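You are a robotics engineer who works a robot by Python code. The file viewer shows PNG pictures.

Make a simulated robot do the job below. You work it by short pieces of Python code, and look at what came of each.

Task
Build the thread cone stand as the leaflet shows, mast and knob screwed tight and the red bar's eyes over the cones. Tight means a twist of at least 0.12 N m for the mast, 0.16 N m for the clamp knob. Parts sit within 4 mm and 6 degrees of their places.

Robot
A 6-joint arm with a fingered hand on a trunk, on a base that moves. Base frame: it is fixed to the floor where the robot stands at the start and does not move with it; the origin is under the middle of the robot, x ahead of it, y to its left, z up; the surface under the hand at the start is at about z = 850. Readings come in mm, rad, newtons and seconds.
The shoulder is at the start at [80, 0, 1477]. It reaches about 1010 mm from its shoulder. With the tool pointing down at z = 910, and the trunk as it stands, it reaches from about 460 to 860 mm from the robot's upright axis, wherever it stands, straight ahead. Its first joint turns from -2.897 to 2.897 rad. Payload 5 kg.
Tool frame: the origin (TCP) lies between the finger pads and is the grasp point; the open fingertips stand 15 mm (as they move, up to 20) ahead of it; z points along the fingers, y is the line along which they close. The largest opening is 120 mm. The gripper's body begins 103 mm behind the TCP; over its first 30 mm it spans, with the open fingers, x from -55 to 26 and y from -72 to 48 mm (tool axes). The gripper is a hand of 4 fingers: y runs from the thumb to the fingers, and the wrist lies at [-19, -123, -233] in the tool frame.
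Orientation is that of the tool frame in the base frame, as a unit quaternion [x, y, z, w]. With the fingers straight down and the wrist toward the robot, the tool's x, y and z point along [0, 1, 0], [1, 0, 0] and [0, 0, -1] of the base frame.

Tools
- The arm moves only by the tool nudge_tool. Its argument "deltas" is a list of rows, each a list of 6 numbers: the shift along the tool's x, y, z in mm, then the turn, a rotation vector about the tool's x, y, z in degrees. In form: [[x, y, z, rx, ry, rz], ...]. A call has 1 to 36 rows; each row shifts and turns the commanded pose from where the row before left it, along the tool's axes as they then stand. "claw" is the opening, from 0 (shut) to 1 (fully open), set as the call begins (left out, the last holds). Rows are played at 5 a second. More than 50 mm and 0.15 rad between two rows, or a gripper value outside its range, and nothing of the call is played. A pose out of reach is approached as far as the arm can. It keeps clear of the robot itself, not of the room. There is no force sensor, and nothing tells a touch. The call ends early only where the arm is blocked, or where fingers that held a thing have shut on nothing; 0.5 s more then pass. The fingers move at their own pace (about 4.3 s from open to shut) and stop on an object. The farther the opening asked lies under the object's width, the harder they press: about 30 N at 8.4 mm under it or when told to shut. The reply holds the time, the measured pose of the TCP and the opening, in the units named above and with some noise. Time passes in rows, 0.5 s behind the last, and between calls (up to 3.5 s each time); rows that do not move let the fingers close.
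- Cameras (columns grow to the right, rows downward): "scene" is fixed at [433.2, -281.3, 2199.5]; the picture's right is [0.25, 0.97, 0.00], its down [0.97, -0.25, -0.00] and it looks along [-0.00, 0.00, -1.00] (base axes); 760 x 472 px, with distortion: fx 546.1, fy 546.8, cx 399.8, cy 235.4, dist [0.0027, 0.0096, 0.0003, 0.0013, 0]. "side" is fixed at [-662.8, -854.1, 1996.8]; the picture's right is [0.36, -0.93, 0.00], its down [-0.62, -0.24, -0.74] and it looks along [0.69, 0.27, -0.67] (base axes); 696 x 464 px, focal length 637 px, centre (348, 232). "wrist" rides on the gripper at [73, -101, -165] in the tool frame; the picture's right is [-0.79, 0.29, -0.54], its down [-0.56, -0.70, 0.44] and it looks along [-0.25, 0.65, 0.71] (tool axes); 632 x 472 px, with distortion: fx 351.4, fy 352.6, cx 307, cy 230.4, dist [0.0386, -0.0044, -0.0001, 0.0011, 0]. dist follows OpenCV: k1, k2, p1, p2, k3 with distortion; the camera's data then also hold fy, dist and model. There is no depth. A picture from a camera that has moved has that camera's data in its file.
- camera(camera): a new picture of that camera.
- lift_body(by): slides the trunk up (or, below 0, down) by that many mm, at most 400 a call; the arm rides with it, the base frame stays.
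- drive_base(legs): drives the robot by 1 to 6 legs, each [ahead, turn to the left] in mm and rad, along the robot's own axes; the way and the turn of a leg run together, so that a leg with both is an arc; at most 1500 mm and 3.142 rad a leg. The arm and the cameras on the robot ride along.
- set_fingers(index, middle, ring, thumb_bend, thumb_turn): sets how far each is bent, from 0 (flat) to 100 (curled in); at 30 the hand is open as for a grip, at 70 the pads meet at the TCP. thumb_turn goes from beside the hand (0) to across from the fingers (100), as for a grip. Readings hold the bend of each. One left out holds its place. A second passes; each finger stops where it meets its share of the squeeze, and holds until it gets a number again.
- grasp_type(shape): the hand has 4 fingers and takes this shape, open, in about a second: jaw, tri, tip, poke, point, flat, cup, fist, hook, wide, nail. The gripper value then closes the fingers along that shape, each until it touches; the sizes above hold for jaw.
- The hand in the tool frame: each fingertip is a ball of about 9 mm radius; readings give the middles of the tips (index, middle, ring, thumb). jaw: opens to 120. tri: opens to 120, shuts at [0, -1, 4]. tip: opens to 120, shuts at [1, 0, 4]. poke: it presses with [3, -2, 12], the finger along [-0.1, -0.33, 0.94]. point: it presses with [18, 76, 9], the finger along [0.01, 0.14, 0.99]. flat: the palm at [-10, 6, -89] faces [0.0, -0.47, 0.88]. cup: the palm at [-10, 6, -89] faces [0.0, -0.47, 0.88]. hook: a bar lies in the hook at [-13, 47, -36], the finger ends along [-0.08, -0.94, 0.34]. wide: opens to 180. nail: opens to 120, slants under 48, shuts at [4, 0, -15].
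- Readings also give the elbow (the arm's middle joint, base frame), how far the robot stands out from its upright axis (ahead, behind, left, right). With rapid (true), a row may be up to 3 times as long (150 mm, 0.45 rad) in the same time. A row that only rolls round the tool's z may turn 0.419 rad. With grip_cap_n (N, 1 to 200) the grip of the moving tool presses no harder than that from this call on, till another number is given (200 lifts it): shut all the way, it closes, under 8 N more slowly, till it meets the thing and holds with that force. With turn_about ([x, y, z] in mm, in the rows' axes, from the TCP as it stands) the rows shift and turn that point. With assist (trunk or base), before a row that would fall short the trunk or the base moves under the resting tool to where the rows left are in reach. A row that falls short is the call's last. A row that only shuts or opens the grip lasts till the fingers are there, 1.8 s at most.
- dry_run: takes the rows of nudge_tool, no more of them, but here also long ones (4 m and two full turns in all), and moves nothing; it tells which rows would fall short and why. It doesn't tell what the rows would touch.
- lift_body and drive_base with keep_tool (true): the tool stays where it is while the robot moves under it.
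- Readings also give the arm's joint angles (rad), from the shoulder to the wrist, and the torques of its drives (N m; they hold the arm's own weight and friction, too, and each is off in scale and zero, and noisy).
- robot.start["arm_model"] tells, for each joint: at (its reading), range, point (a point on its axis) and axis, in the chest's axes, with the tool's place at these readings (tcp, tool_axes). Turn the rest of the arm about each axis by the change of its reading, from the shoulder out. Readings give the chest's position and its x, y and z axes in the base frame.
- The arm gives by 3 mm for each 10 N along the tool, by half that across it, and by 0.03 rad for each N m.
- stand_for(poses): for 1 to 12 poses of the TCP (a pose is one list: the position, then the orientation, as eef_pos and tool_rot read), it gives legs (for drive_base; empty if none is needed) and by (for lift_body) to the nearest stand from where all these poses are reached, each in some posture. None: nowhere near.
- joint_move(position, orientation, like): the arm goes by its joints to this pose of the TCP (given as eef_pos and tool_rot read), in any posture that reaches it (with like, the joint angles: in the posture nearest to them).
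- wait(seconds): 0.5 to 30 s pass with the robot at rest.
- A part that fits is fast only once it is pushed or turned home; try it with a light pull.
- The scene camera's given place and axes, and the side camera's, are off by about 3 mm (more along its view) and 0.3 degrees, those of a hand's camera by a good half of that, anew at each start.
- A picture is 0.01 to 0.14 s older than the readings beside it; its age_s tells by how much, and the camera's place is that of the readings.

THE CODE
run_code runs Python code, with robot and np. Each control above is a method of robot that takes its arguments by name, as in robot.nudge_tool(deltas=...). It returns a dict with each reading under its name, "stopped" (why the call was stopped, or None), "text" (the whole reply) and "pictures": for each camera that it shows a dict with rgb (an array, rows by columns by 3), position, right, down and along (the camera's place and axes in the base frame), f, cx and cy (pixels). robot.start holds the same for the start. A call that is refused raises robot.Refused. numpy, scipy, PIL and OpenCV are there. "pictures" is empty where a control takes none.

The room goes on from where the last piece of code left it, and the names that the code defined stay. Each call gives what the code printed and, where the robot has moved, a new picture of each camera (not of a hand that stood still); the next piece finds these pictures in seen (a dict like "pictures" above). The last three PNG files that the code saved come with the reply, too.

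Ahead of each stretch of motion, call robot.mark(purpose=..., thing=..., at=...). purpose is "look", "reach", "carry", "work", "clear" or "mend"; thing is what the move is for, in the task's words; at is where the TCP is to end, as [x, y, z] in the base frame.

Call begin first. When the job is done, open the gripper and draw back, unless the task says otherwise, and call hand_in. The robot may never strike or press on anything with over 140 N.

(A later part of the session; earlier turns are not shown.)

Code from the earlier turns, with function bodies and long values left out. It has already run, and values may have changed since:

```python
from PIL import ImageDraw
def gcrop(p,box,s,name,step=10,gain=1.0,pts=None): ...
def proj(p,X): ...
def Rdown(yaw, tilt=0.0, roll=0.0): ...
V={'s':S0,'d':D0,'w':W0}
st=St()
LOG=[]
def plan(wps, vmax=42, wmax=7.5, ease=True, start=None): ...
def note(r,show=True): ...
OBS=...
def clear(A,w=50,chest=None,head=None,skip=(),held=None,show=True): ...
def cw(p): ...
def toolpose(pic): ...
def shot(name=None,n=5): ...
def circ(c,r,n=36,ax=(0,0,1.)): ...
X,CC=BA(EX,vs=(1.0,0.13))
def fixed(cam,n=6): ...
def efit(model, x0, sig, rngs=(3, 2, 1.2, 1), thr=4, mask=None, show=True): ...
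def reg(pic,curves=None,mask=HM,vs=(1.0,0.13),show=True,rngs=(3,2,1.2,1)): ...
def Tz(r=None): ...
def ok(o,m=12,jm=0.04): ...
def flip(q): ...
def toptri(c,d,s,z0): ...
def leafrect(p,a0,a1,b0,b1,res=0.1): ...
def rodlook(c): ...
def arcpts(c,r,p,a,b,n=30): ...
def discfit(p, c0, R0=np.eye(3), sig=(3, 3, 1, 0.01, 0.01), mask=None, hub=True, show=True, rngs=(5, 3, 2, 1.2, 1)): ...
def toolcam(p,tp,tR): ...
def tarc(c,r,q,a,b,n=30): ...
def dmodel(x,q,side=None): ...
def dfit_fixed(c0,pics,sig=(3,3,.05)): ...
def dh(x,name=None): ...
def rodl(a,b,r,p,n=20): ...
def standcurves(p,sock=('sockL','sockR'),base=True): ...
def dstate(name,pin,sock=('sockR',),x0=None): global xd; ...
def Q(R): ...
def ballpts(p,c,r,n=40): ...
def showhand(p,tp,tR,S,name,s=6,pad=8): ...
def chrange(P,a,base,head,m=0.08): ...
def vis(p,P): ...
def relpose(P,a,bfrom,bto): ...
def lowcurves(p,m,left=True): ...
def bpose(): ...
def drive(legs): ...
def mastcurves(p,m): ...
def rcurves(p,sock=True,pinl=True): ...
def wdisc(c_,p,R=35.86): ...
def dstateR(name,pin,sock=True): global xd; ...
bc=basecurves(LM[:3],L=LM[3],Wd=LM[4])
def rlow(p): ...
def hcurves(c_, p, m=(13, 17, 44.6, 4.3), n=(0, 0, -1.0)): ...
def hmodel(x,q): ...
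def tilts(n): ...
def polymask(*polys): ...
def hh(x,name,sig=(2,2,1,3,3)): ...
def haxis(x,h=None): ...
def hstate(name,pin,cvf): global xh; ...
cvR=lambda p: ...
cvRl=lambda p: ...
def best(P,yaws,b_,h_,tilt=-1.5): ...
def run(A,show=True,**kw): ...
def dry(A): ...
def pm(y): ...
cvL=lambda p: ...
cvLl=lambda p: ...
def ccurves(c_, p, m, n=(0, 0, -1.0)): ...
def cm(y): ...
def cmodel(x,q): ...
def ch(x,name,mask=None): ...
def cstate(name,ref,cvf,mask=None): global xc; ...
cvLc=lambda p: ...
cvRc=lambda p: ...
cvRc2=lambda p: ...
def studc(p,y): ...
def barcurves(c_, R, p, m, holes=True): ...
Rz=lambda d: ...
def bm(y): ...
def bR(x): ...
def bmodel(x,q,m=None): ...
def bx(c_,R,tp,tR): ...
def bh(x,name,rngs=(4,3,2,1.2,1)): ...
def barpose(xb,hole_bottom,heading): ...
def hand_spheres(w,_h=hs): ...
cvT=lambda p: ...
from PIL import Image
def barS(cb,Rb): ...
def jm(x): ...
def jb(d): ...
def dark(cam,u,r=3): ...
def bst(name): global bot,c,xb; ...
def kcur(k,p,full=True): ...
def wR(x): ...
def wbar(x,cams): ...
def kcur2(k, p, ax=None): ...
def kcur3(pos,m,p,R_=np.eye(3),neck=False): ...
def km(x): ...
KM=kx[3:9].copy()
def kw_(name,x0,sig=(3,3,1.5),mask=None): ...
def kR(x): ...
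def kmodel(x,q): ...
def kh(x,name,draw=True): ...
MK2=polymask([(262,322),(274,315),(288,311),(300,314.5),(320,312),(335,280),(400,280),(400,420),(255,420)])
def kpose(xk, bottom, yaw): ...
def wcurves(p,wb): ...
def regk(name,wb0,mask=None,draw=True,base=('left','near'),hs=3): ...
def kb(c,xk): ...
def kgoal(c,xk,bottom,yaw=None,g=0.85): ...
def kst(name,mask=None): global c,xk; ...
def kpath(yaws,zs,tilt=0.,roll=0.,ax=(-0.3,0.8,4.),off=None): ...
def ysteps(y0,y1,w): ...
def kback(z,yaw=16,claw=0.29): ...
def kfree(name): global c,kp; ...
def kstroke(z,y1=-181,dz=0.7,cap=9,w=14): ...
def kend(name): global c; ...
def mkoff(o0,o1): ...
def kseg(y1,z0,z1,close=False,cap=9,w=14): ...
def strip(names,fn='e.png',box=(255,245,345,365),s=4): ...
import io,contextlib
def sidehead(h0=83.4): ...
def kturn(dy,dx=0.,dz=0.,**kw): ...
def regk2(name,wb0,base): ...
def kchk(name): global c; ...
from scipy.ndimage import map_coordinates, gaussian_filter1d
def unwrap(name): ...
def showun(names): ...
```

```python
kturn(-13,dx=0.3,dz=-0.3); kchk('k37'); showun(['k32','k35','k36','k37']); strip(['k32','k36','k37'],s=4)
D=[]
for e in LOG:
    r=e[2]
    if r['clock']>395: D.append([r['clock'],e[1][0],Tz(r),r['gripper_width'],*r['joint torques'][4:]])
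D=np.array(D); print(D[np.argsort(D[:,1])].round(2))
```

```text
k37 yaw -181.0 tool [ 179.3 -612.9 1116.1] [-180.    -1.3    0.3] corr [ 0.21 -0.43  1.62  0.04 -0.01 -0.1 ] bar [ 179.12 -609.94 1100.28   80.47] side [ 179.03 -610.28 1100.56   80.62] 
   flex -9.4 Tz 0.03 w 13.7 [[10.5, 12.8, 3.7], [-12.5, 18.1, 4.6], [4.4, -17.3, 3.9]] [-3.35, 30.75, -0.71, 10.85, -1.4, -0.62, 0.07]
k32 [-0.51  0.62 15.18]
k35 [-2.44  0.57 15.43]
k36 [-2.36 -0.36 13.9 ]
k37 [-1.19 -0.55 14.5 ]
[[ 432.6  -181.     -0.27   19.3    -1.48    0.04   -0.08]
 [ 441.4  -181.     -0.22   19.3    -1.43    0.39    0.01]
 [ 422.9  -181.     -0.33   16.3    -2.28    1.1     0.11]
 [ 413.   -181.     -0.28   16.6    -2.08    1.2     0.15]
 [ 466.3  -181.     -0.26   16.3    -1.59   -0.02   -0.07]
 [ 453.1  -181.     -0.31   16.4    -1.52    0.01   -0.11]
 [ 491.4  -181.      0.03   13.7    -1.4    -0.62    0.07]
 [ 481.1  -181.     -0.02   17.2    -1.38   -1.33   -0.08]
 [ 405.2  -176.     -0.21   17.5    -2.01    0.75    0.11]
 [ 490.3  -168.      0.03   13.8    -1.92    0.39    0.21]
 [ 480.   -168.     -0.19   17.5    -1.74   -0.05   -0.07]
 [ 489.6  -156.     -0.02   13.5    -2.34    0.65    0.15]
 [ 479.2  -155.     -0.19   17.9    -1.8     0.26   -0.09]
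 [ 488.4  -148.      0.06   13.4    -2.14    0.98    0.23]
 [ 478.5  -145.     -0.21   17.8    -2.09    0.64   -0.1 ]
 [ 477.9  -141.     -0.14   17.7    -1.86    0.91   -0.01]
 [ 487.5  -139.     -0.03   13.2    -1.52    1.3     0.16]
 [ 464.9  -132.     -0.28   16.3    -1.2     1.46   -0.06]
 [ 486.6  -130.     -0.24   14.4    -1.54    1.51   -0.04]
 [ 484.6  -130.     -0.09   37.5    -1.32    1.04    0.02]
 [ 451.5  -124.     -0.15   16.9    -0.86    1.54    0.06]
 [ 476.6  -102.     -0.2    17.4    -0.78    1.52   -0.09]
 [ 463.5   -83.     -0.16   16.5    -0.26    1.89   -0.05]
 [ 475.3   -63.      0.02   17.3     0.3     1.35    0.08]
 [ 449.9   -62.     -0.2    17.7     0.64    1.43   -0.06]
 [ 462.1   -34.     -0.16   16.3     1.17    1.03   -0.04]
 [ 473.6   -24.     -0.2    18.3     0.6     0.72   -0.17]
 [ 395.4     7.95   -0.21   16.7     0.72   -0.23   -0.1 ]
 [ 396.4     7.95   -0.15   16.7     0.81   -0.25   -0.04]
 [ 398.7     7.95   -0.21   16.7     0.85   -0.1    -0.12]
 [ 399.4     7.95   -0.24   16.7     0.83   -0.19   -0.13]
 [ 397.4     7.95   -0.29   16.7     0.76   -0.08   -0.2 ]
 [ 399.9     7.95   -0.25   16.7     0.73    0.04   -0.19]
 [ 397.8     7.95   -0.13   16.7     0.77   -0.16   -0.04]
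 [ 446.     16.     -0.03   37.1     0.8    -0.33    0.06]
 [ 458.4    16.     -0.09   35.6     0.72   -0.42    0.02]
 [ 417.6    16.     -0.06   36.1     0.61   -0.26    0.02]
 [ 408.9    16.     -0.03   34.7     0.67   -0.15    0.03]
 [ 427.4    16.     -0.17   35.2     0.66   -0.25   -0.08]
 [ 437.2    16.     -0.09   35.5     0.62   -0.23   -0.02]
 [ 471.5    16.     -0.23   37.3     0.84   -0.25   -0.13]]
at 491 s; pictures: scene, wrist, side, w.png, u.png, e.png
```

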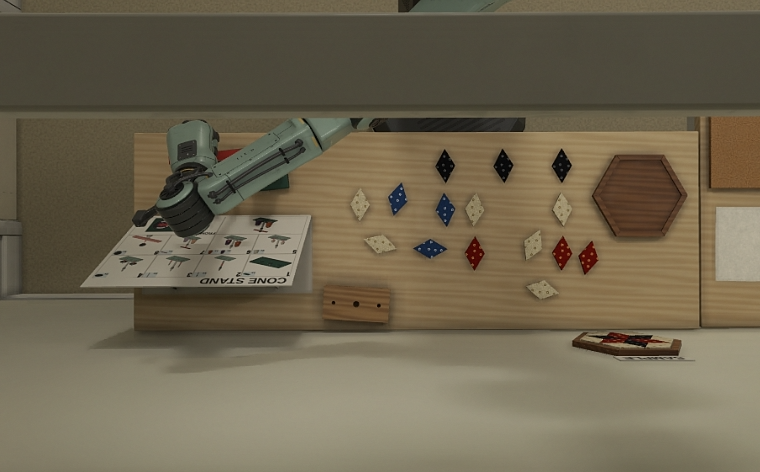

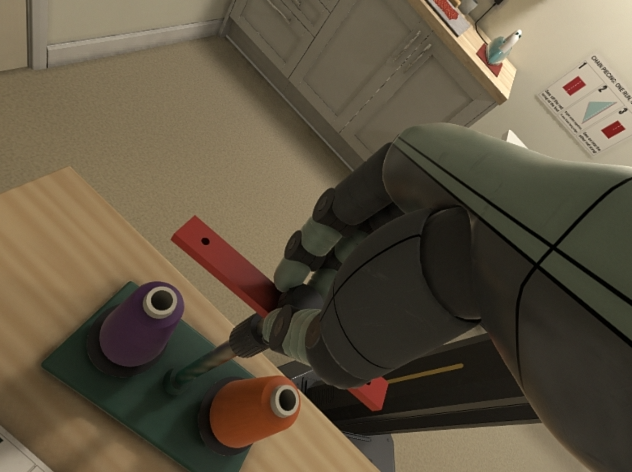

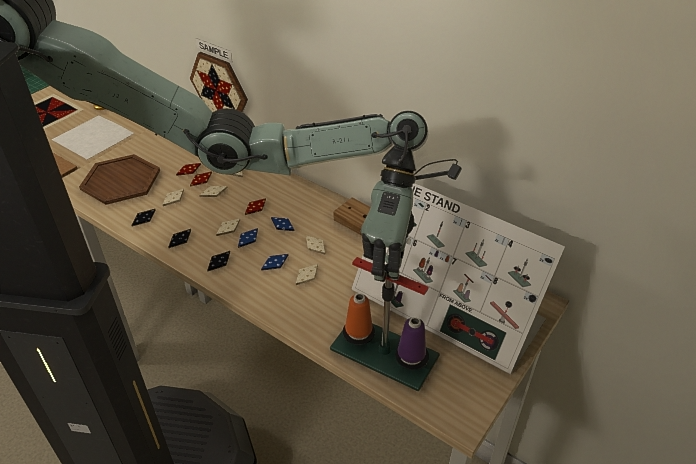

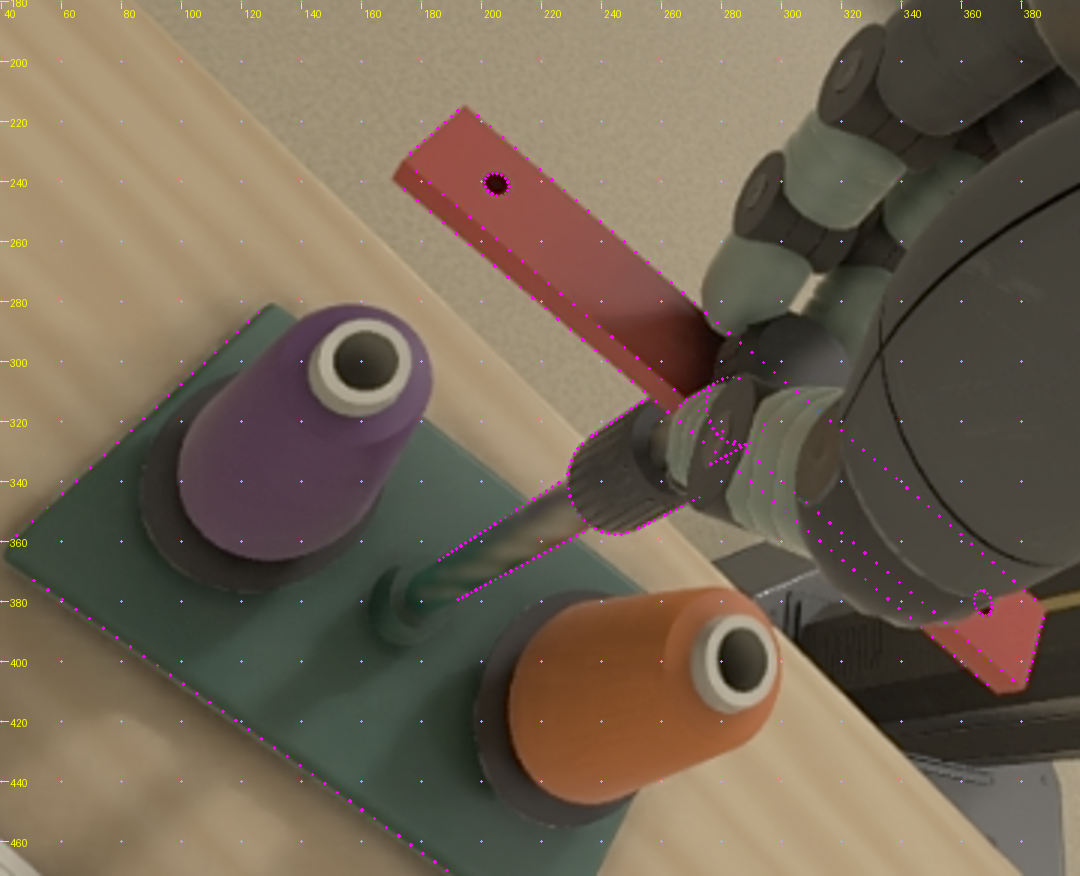

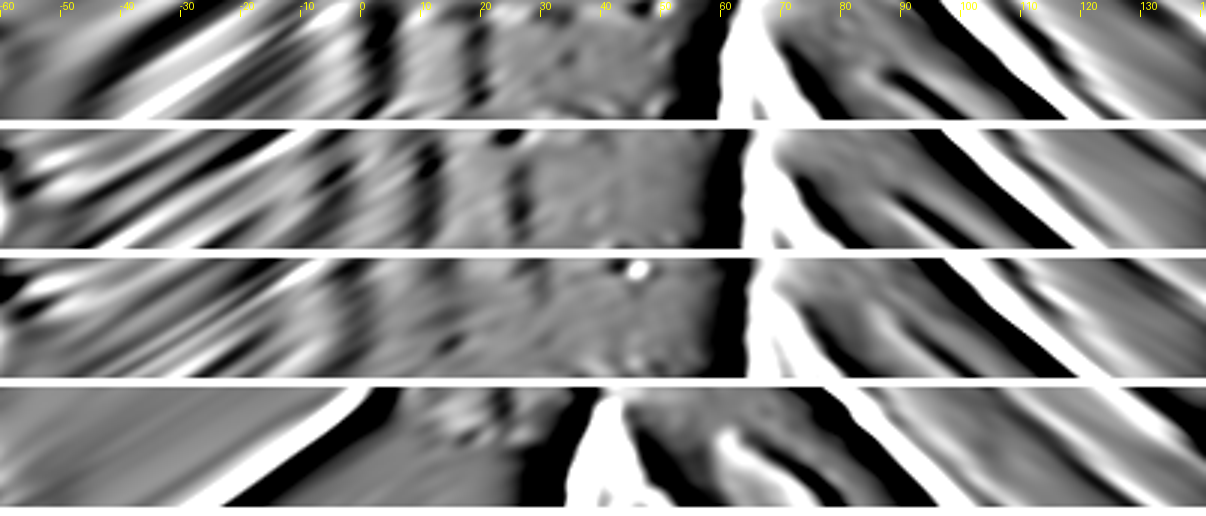

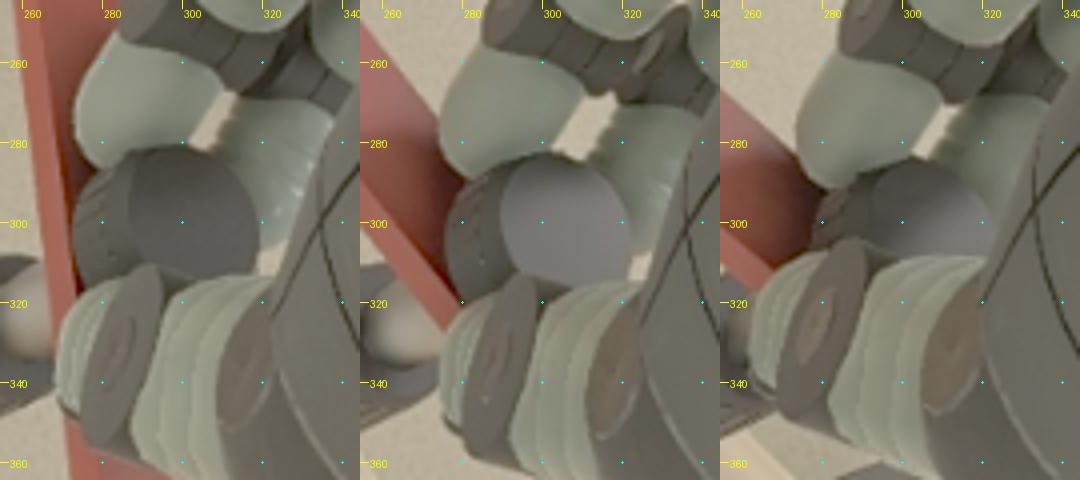

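```python
for i in range(2):
    r=robot.wait(seconds=0.5); note(r); print('Tz',round(Tz(r),2))
kchk('k38')
```

```text
t 491.9 stop None pos [180.1, -610.9, 1115.6] err [-2.2  0.4  5.5] ang [-180.    -1.2    0.2] w 13.7 bend [68.0, 64.0, 100.0, 65.0, 100.0] chest [5.8, 24.6, 1556.8] 
   tips [[10.5, 12.8, 3.7], [-12.5, 18.1, 4.6], [-32.7, -4.8, -78.7], [6.2, -16.5, 2.8]] tq [-3.25, 30.48, -0.81, 10.61, -1.29, -0.89, 0.02]
Tz 0.03
t 492.4 stop None pos [180.1, -611.1, 1115.5] err [-2.2  0.2  5.4] ang [-180.    -1.2    0.4] w 13.7 bend [68.0, 64.0, 100.0, 65.0, 100.0] chest [5.8, 24.5, 1556.8] 
   tips [[10.5, 12.8, 3.7], [-12.5, 18.1, 4.6], [-32.7, -4.8, -78.7], [4.2, -16.1, 3.3]] tq [-3.28, 30.66, -1.04, 9.75, -1.3, -1.12, -0.03]
Tz 0.01
k38 yaw -181.0 tool [ 179.3 -613.3 1116.1] [-180.    -1.4    0.3] corr [-0.11 -0.38  1.53  0.05  0.03 -0.14] bar [ 179.15 -609.92 1100.25   80.43] side [ 178.92 -610.16 1100.55   80.66] 
   flex -9.4 Tz 0.01 w 13.7 [[10.5, 12.8, 3.7], [-12.5, 18.1, 4.6], [4.2, -16.1, 3.3]] [-3.28, 30.66, -1.04, 9.75, -1.3, -1.12, -0.03]
at 492 s; pictures: scene, wrist, side, w.png
```

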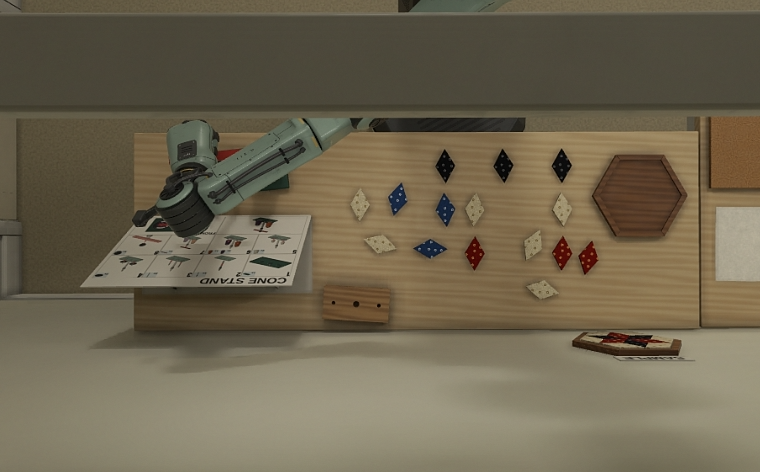

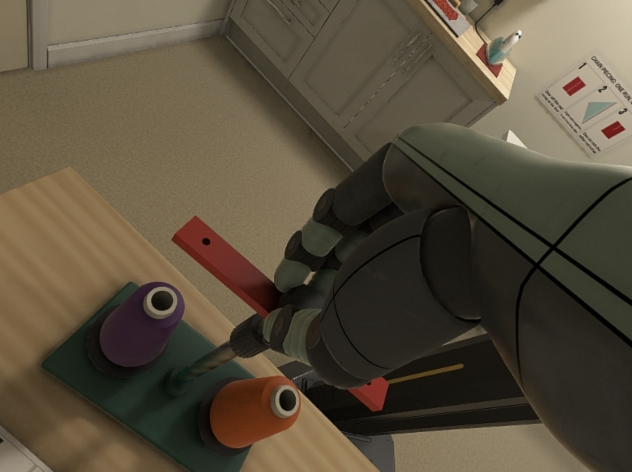

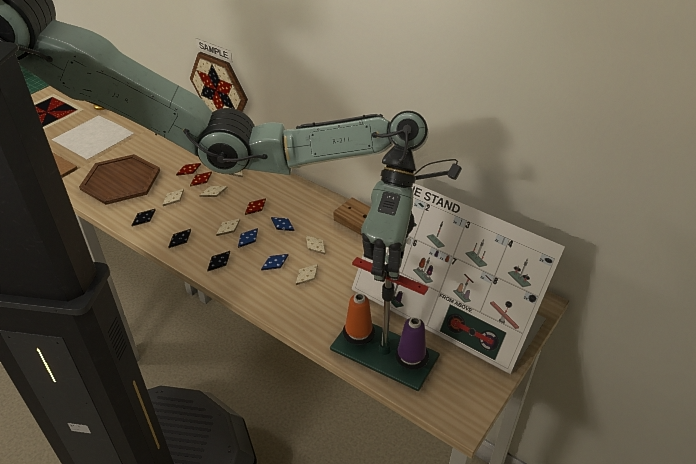

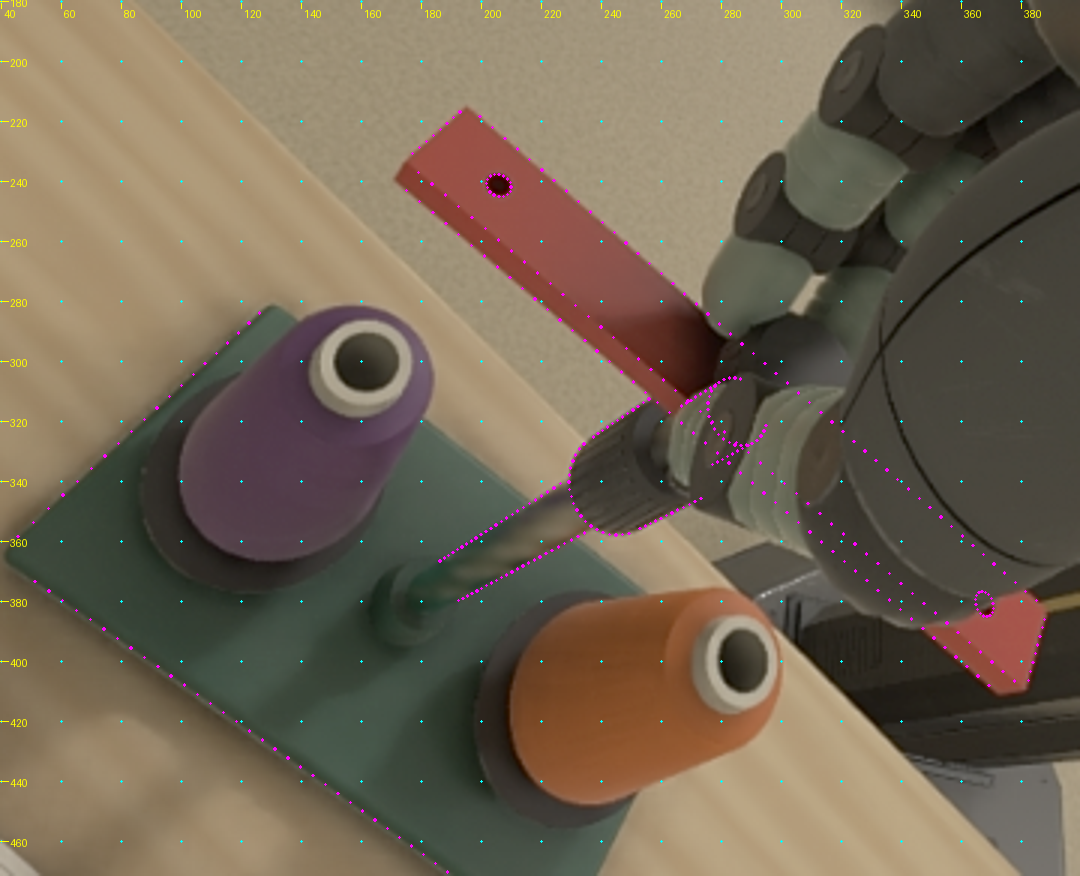

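```python
robot.mark(purpose='clear',thing='clamp knob',at=[181,-609,1112])
A=np.array([np.r_[st.p+d,st.a] for d in ([-0.2,0.6,0.2],[-0.5,1.8,1.0])])
run(A,claw=0.33); kchk('k39'); showun(['k31','k39'])
```

```text
t 494.8 stop None pos [181.8, -606.3, 1117.7] err [-0.   3.2  6.6] ang [-180.6   -1.     0. ] w 39.5 bend [56.0, 57.0, 95.0, 57.0, 100.0] chest [5.7, 26.7, 1556.3] 
   tips [[11.3, 28.9, 5.2], [-11.9, 28.7, 4.1], [-33.0, -8.6, -66.6], [0.3, -30.0, 3.1]] tq [-0.5, 26.83, -0.8, 9.65, -1.64, -0.06, -0.07]
k39 yaw -181.0 tool [ 180.6 -608.6 1116.5] [-180.7   -1.2    0. ] corr [ 0.22  0.11  0.55  0.14  0.03 -0.06] bar [ 179.02 -609.92 1100.2    80.99] side [ 178.63 -610.39 1100.52   81.12] 
   flex -0.6 Tz -0.26 w 39.5 [[11.3, 28.9, 5.2], [-11.9, 28.7, 4.1], [0.3, -30.0, 3.1]] [-0.5, 26.83, -0.8, 9.65, -1.64, -0.06, -0.07]
k31 [-0.11  0.46 15.91]
k39 [ 0.59  1.69 15.67]
at 495 s; pictures: scene, wrist, side, w.png, u.png
```

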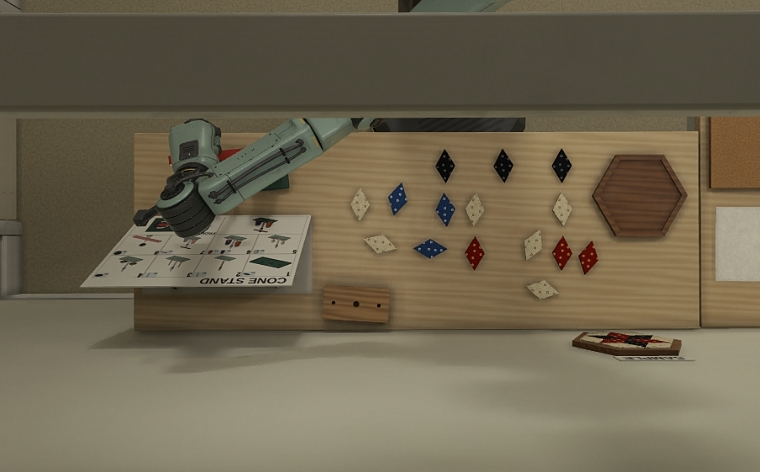

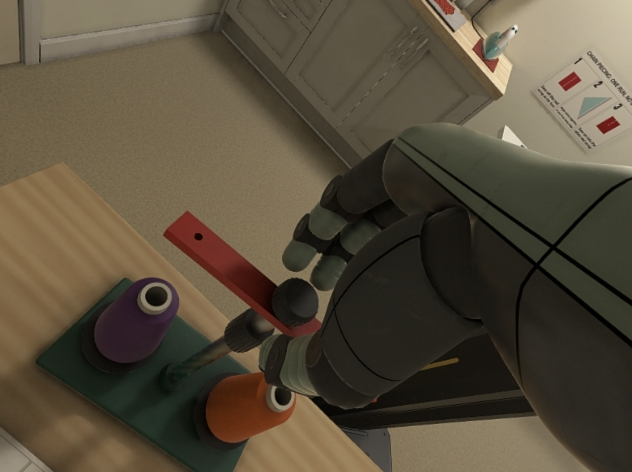

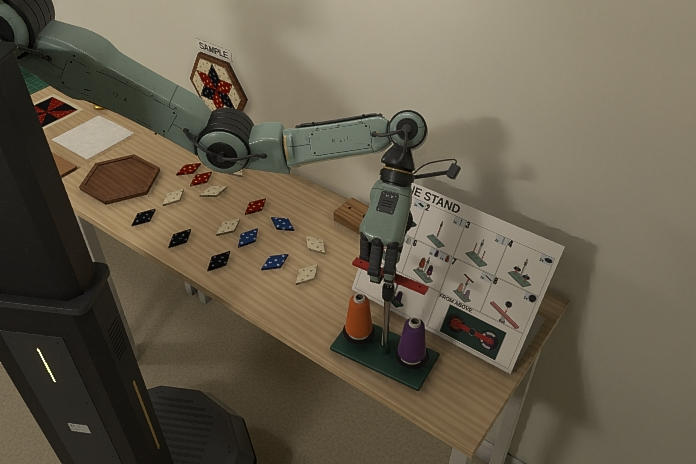

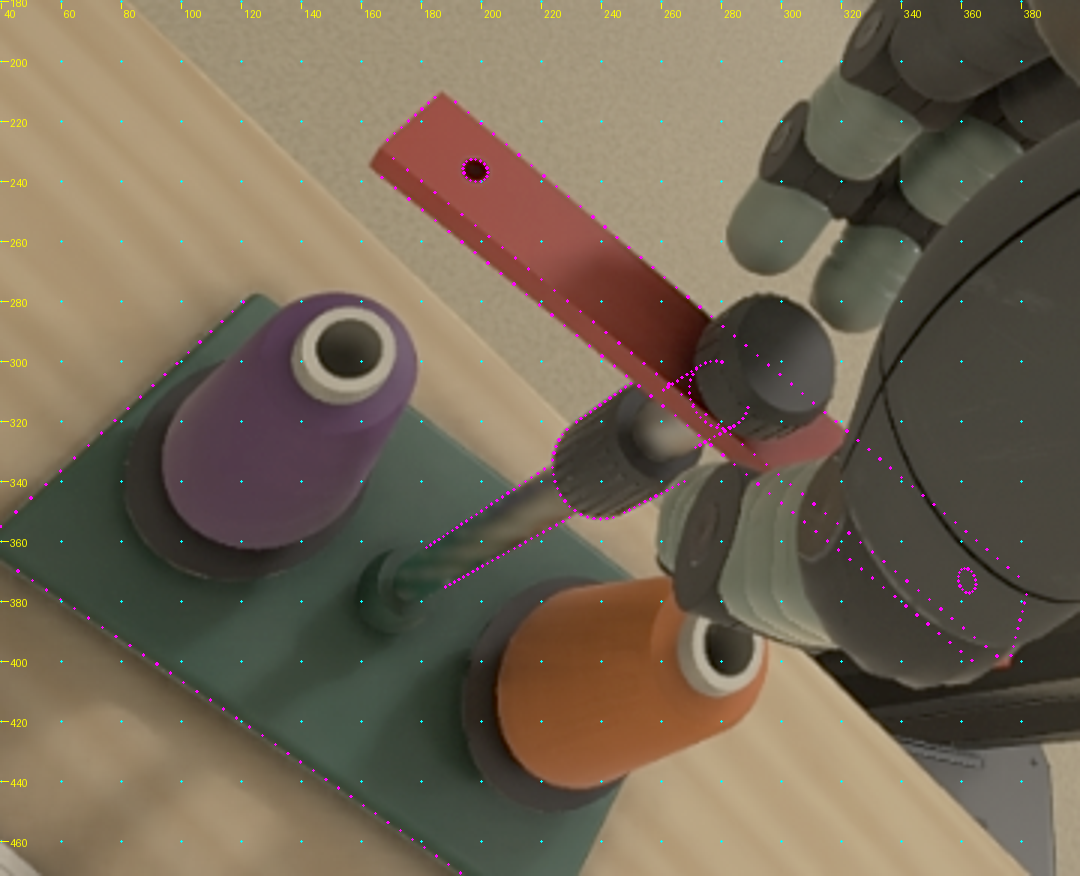

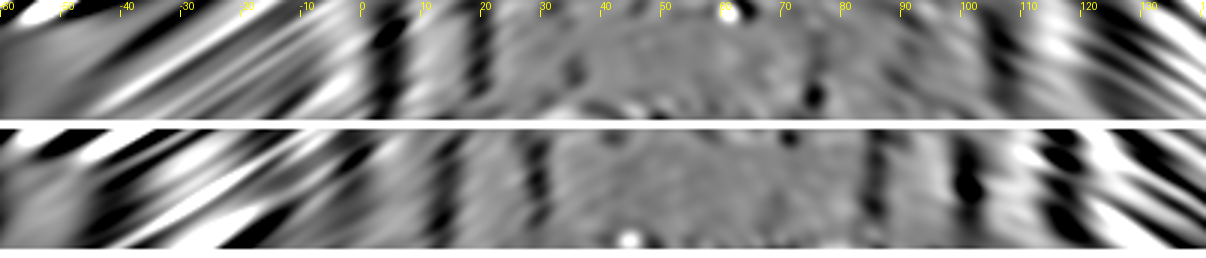

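```python
OBS['knob']=(np.array([178.6,-609.3,1108.]),np.array([178.6,-609.3,1108.1]),14)
p0=cw(V['k39']); q=toolcam(p0,*toolpose(V['k39']))
key=np.array([[178.5,-609,1118],[188,-544.6,1000],[168.5,-673.4,1000],[178.5,-609,865.]])
cands=[]
for end,ye in (([300,-420,1190],-150),([320,-440,1180],-160),([300,-450,1190],-140),([330,-430,1170],-150)):
    A=plan([(st.p+[0,0,16],(-178,-0.6,0)),(st.p+[3,5,48],(-168,-0.3,0)),(end,(ye,0,0))],vmax=30)
    o=clear(A[2:],90,skip=('stud','mast')); R=Rdown(ye); print(end,ye,proj(q,(key-end)@R).round().tolist()); cands.append(A); dry(A)
print(cands[0].round(0))
```

```text
9 rows {'jm': (-0.23, 8, 4), 'bar': (55.96, 0, 0), 'knob': (43.81, 0, 0)}
[300, -420, 1190] -150 [[240.0, 105.0], [222.0, 217.0], [182.0, 128.0], [172.0, 222.0]]
would fall short: row 4, 5, 6, 7, 8, 9, 10, 11 (row 4: joint 5 at its end (1 is at the shoulder); short by 6.0 mm and 0.017 rad; no clear posture reaches the last pose from here; it does with the base 300.0 mm ahead and 0.0 to the left; it does with the tool turned by [-0.454, -0.262, 0.0] rad about the base axes; with assist the robot looks for a place from which the rows are in reach)
fingertips at the last pose, as now bent (base frame): [[279.0, -441.0, 1190.0], [267.0, -421.0, 1190.0], [289.0, -384.0, 1261.0], [324.0, -402.0, 1192.0]]
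9 rows {'jm': (-0.26, 8, 4), 'bar': (53.39, 1, 0), 'knob': (39.18, 1, 0)}
[320, -440, 1180] -160 [[234.0, 97.0], [225.0, 212.0], [167.0, 123.0], [166.0, 220.0]]
would fall short: row 4, 5, 6, 7, 8, 9, 10, 11 (row 4: joint 5 at its end (1 is at the shoulder); short by 18.0 mm and 0.017 rad; no clear posture reaches the last pose from here; it does with the base 450.0 mm ahead and 0.0 to the left; it does with the tool turned by [-0.489, -0.175, 0.0] rad about the base axes; with assist the robot looks for a place from which the rows are in reach)
fingertips at the last pose, as now bent (base frame): [[295.0, -457.0, 1180.0], [287.0, -436.0, 1180.0], [315.0, -403.0, 1251.0], [347.0, -426.0, 1182.0]]
9 rows {'jm': (-0.12, 8, 4), 'bar': (54.49, 0, 0), 'knob': (42.78, 1, 0)}
[300, -450, 1190] -140 [[286.0, 145.0], [253.0, 248.0], [228.0, 159.0], [205.0, 245.0]]
would fall short: row 6, 7, 8, 9, 10 (row 6: joint 5 at its end (1 is at the shoulder); short by 20.0 mm and 0.035 rad; no clear posture reaches the last pose from here; it does with the base 200.0 mm ahead and 0.0 to the left; it does with the tool turned by [-0.192, -0.175, 0.0] rad about the base axes; with assist the robot looks for a place from which the rows are in reach)
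fingertips at the last pose, as now bent (base frame): [[283.0, -474.0, 1190.0], [269.0, -457.0, 1190.0], [283.0, -416.0, 1261.0], [321.0, -427.0, 1192.0]]
10 rows {'jm': (-0.19, 9, 4), 'bar': (46.53, 2, 0), 'knob': (32.95, 1, 0)}
[330, -430, 1170] -150 [[276.0, 97.0], [252.0, 209.0], [212.0, 122.0], [197.0, 215.0]]
would fall short: row 6, 7, 8, 9, 10, 11 (row 6: joint 5 at its end (1 is at the shoulder); short by 29.0 mm and 0.035 rad; no clear posture reaches the last pose from here; it does with the base 300.0 mm ahead and 0.0 to the left; it does with the tool turned by [-0.454, -0.262, 0.0] rad about the base axes; with assist the robot looks for a place from which the rows are in reach)
fingertips at the last pose, as now bent (base frame): [[309.0, -451.0, 1170.0], [297.0, -431.0, 1170.0], [319.0, -394.0, 1241.0], [354.0, -412.0, 1172.0]]
[[ 182. -609. 1126. -178.   -1.    0.]
 [ 183. -607. 1151. -171.   -0.    0.]
 [ 191. -594. 1168. -164.   -0.    0.]
 [ 206. -570. 1177. -159.   -0.    0.]
 [ 222. -545. 1182. -156.   -0.    0.]
 [ 237. -520. 1185. -154.   -0.    0.]
 [ 253. -495. 1187. -152.   -0.    0.]
 [ 269. -470. 1189. -151.   -0.    0.]
 [ 284. -445. 1190. -150.   -0.    0.]
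 [ 295. -428. 1190. -150.   -0.    0.]
 [ 300. -420. 1190. -150.    0.    0.]]
at 495 s; pictures: scene, wrist, side
```

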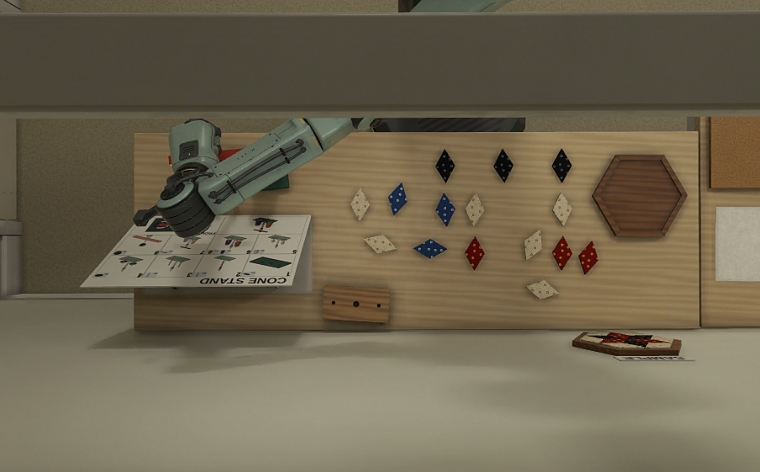

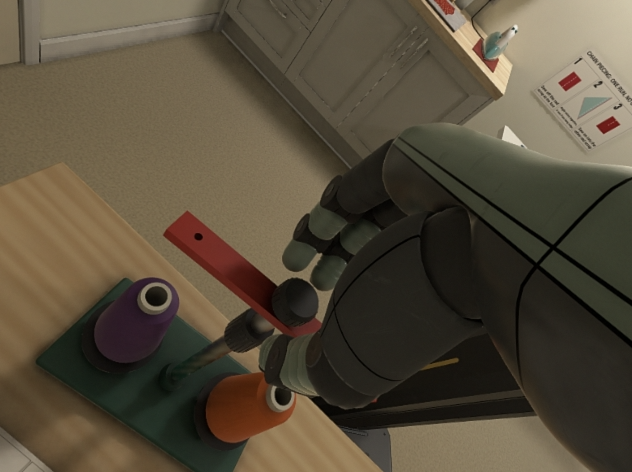

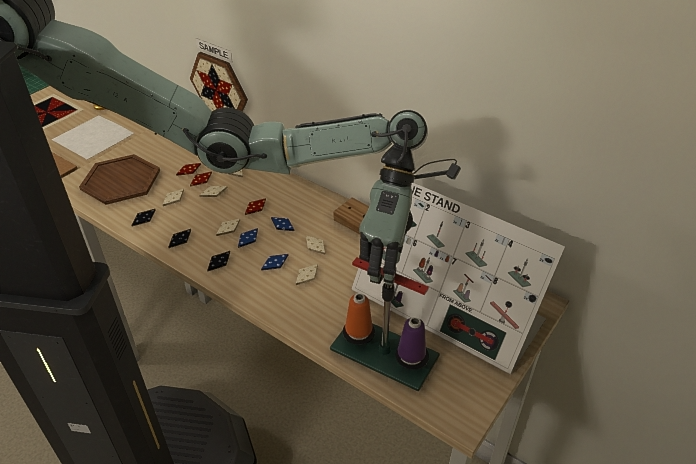

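```python
best=[]
for end in ([300,-450,1170],[330,-440,1160],[280,-470,1180],[350,-400,1150]):
    for ye in (-135,-125,-110):
        for tl in (0,-10,10):
            A=plan([(st.p+[0,0,16],(-175,-0.6,0)),(st.p+[3,5,44],(-160,tl*0.2,0)),(end,(ye,tl,0))],vmax=30)
            o=clear(A[2:],90,skip=('stud','mast'),show=False); uv=proj(q,(key-end)@Rdown(ye,tl))
            if o['jm'][0]>0.06: best.append(A); print(len(best)-1,end,ye,tl,len(A),{k:v[0] for k,v in o.items() if v[0]<80},uv.round().tolist())
```

```text
0 [300, -450, 1170] -125 -10 12 {'jm': 0.09, 'sleeve': 75.46, 'bar': 46.01, 'knob': 34.09} [[316.0, 186.0], [267.0, 289.0], [256.0, 206.0], [216.0, 292.0]]
1 [300, -450, 1170] -110 0 12 {'jm': 0.09, 'sleeve': 74.29, 'bar': 43.93, 'knob': 28.7} [[372.0, 196.0], [305.0, 287.0], [317.0, 205.0], [264.0, 278.0]]
2 [300, -450, 1170] -110 -10 12 {'jm': 0.09, 'sleeve': 76.65, 'bar': 46.89, 'knob': 33.05} [[351.0, 218.0], [288.0, 314.0], [294.0, 234.0], [242.0, 314.0]]
3 [330, -440, 1160] -125 -10 13 {'jm': 0.09, 'sleeve': 72.56, 'bar': 42.19, 'knob': 27.05} [[338.0, 179.0], [289.0, 278.0], [276.0, 199.0], [235.0, 283.0]]
4 [330, -440, 1160] -110 0 13 {'jm': 0.09, 'sleeve': 67.92, 'bar': 37.59, 'knob': 22.34} [[398.0, 193.0], [330.0, 282.0], [338.0, 202.0], [284.0, 274.0]]
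5 [330, -440, 1160] -110 -10 13 {'jm': 0.09, 'sleeve': 72.12, 'bar': 41.78, 'knob': 26.54} [[374.0, 215.0], [313.0, 308.0], [314.0, 232.0], [262.0, 309.0]]
6 [280, -470, 1180] -135 -10 11 {'jm': 0.07, 'sleeve': 74.09, 'bar': 44.85, 'knob': 38.93} [[278.0, 187.0], [238.0, 297.0], [216.0, 206.0], [184.0, 298.0]]
7 [280, -470, 1180] -125 -10 11 {'jm': 0.09, 'sleeve': 75.06, 'bar': 45.61, 'knob': 39.0} [[302.0, 203.0], [252.0, 309.0], [243.0, 219.0], [202.0, 307.0]]
8 [280, -470, 1180] -110 0 12 {'jm': 0.09, 'sleeve': 73.67, 'bar': 44.47, 'knob': 34.84} [[353.0, 210.0], [286.0, 302.0], [301.0, 215.0], [249.0, 289.0]]
9 [280, -470, 1180] -110 -10 12 {'jm': 0.09, 'sleeve': 75.02, 'bar': 45.69, 'knob': 38.81} [[334.0, 231.0], [270.0, 331.0], [279.0, 245.0], [226.0, 326.0]]
10 [350, -400, 1150] -125 -10 14 {'jm': 0.08, 'sleeve': 69.47, 'bar': 38.56, 'knob': 24.65} [[343.0, 152.0], [297.0, 248.0], [283.0, 177.0], [244.0, 258.0]]
11 [350, -400, 1150] -110 0 14 {'jm': 0.09, 'sleeve': 64.58, 'bar': 34.17, 'knob': 19.31} [[413.0, 167.0], [346.0, 254.0], [351.0, 182.0], [298.0, 253.0]]
12 [350, -400, 1150] -110 -10 14 {'jm': 0.09, 'sleeve': 68.82, 'bar': 38.43, 'knob': 23.46} [[385.0, 192.0], [326.0, 280.0], [326.0, 212.0], [276.0, 287.0]]
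at 495 s; pictures: none, as the robot has not moved
```

```python
A=plan([(st.p+[0,0,16],(-175,-0.6,0)),(st.p+[3,5,46],(-160,-2.5,0)),([300,-445,1180],(-133,-14,0))],vmax=30)
o=clear(A[2:],90,skip=('stud','mast'))
if dry(A) and ok(o):
    robot.mark(purpose='clear',thing='clamp knob',at=[300,-445,1180])
    run(A,claw=1.0)
    shot('f1',12); S=fixed('side',10); T=fixed('scene',10)
    gcrop(V['f1'],(90,100,400,400),4,'w.png',step=50,gain=1.4)
    gcrop(S,(320,225,460,400),6,'s.png',step=20,gain=1.4)
```

```text
10 rows {'jm': (0.08, 9, 4), 'bar': (46.83, 0, 0), 'knob': (40.4, 2, 0)}
every row is in reach
fingertips at the last pose, as now bent (base frame): [[287.0, -471.0, 1188.0], [270.0, -456.0, 1188.0], [291.0, -402.0, 1247.0], [318.0, -421.0, 1175.0]]
t 497.8 stop None pos [298.5, -441.2, 1185.1] err [-1.5  3.8  5.1] ang [-132.5  -14.2    0.2] w 113.7 bend [30.0, 30.0, 95.0, 33.0, 97.0] chest [5.6, 26.9, 1556.3] 
   tips [[10.6, 68.2, 4.8], [-11.8, 69.2, 4.4], [-33.0, -8.6, -66.6], [0.3, -70.4, 2.0]] tq [0.1, 19.4, -1.02, 8.64, -1.52, 0.98, -0.12]
tool [ 300.2 -443.5 1185.4] [-132.58  -14.36    0.22] off [0.2 1.5 5.4]
at 517 s; pictures: scene, wrist, side, w.png, s.png
```

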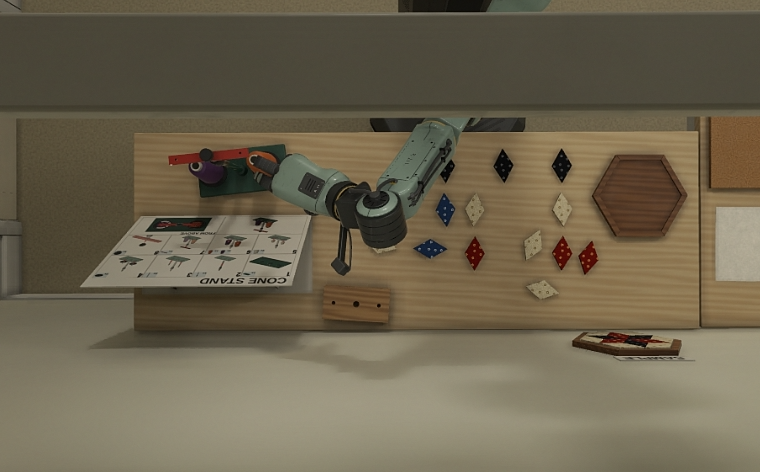

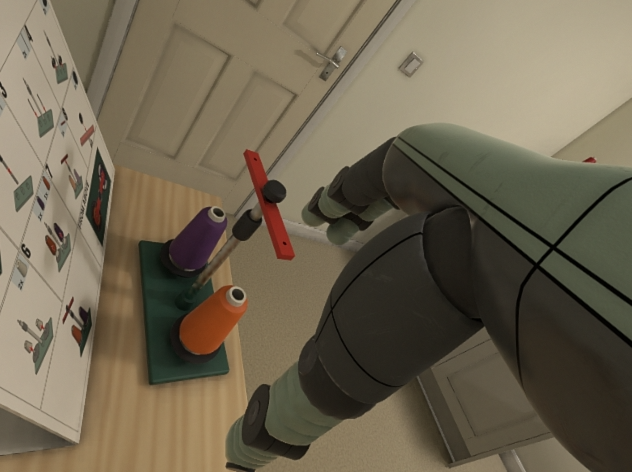

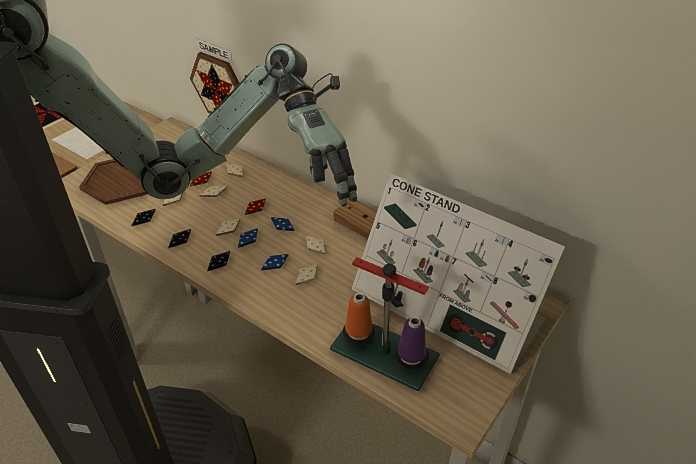

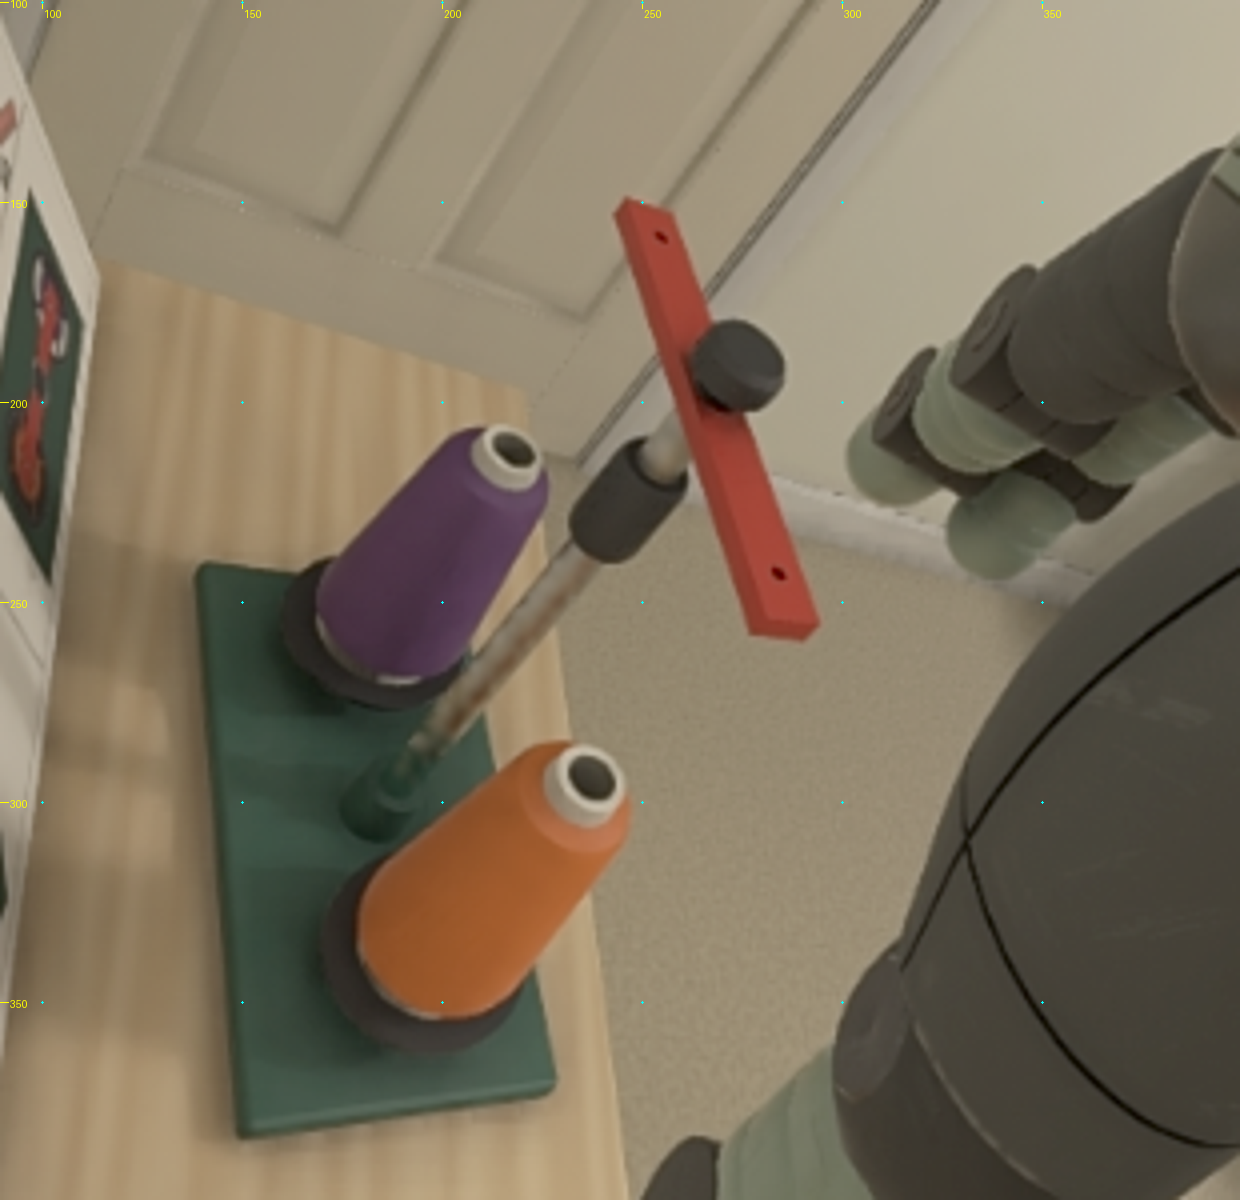

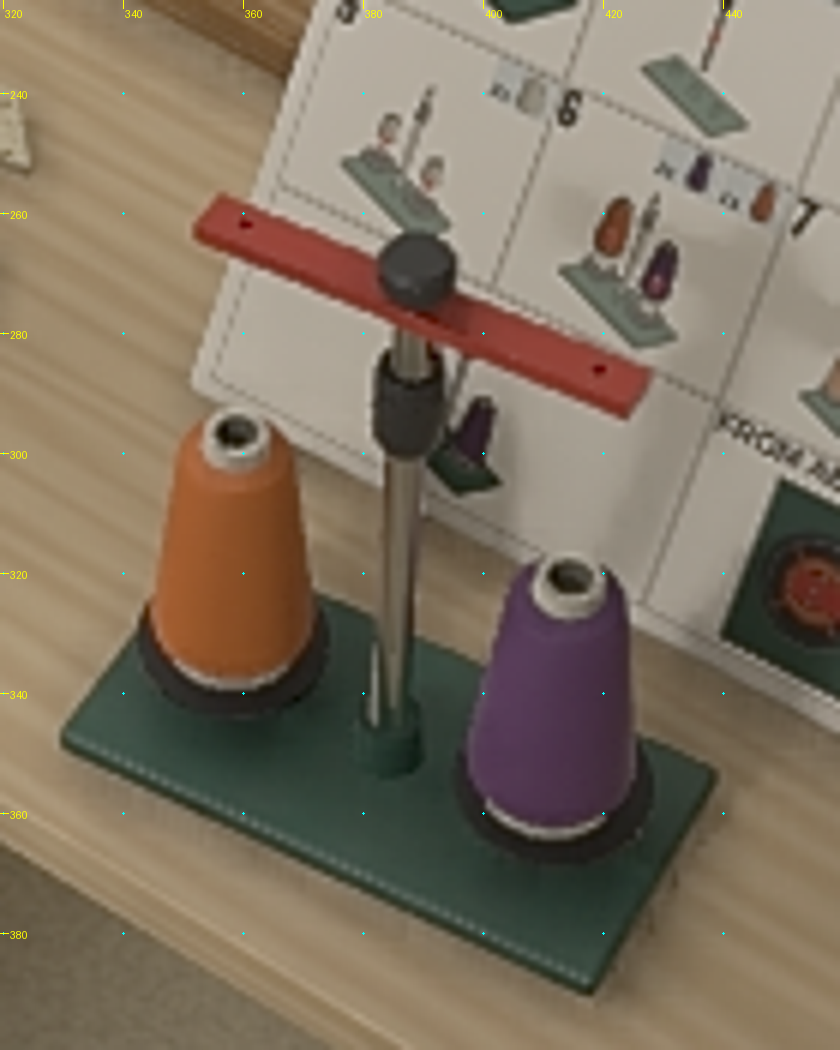

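```python
print(sidehead())
p0=cw(V['f1'])
MF=polymask([(298,225),(300,190),(400,120),(632,120),(632,472),(225,472),(300,340),(335,270)])
c=reg(V['f1'],cvT(p0)+[bc['left'],bc['far']],mask=MF)
W=efit(lambda x:wbar(x,[c,S,T]),np.r_[178.7,-609.8,1100.4,81,0,0],np.r_[1,1,1.5,3,1,1],rngs=(2,1.5,1),thr=2.5,mask=MF)
for s_,k in ((1,'sockL'),(-1,'sockR')):
    top=efit(lambda x:[(p,proj(p,circ(x[:3],x[3],24))) for p in (c,S)],np.r_[X[k][:2],999.5,7.5],np.r_[2,2,2,1.],rngs=(2,1.5,1),show=False)
    eye=W[:3]+wR(W)@[65*s_,0,0]; print(k,'cone top',top.round(1),'eye-socket',(eye-X[k])[:2].round(1),'eye-cone',(eye-top[:3])[:2].round(1))
kk=efit(lambda x:[(p,proj(p,k)) for p in (c,S) for k in kcur3(x,KM,p)[:4]],np.r_[178.6,-609.3,1100.3],np.ones(3),rngs=(2,1.2,1),thr=2)
a=robot.start['pictures']['scene']['rgb']; b=T['rgb']
Image.fromarray(np.vstack([a[110:370],b[110:370]]).astype(np.uint8)).resize((1520,1040),Image.LANCZOS).save('cmp.png')
```

```text
(np.float64(81.0), array([ 178.74, -610.31, 1100.53,   80.95]))
fit [-0.59  1.72  4.23  0.25  0.2  -0.1 ] sd [0.45 0.61 0.6  0.08 0.06 0.05] n 194 med 0.16
   tool [ 296.81 -444.69 1182.67] [-132.45  -14.64    0.06]
fit [ 178.72 -609.97 1100.49   80.84   -0.43   -0.04] sd [0.06 0.09 0.06 0.06 0.35 0.06] n 547 med 0.16
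sockL cone top [ 187.3 -544.8  999.3    7.8] eye-socket [ 1.  -1.2] eye-cone [ 1.7 -1. ]
sockR cone top [ 167.2 -672.7  999.1    7.8] eye-socket [-0.1 -0.8] eye-cone [ 1.2 -1.5]
fit [ 178.48 -609.35 1100.87] sd [0.14 0.12 0.1 ] n 117 med 0.16
at 521 s; pictures: cmp.png
```

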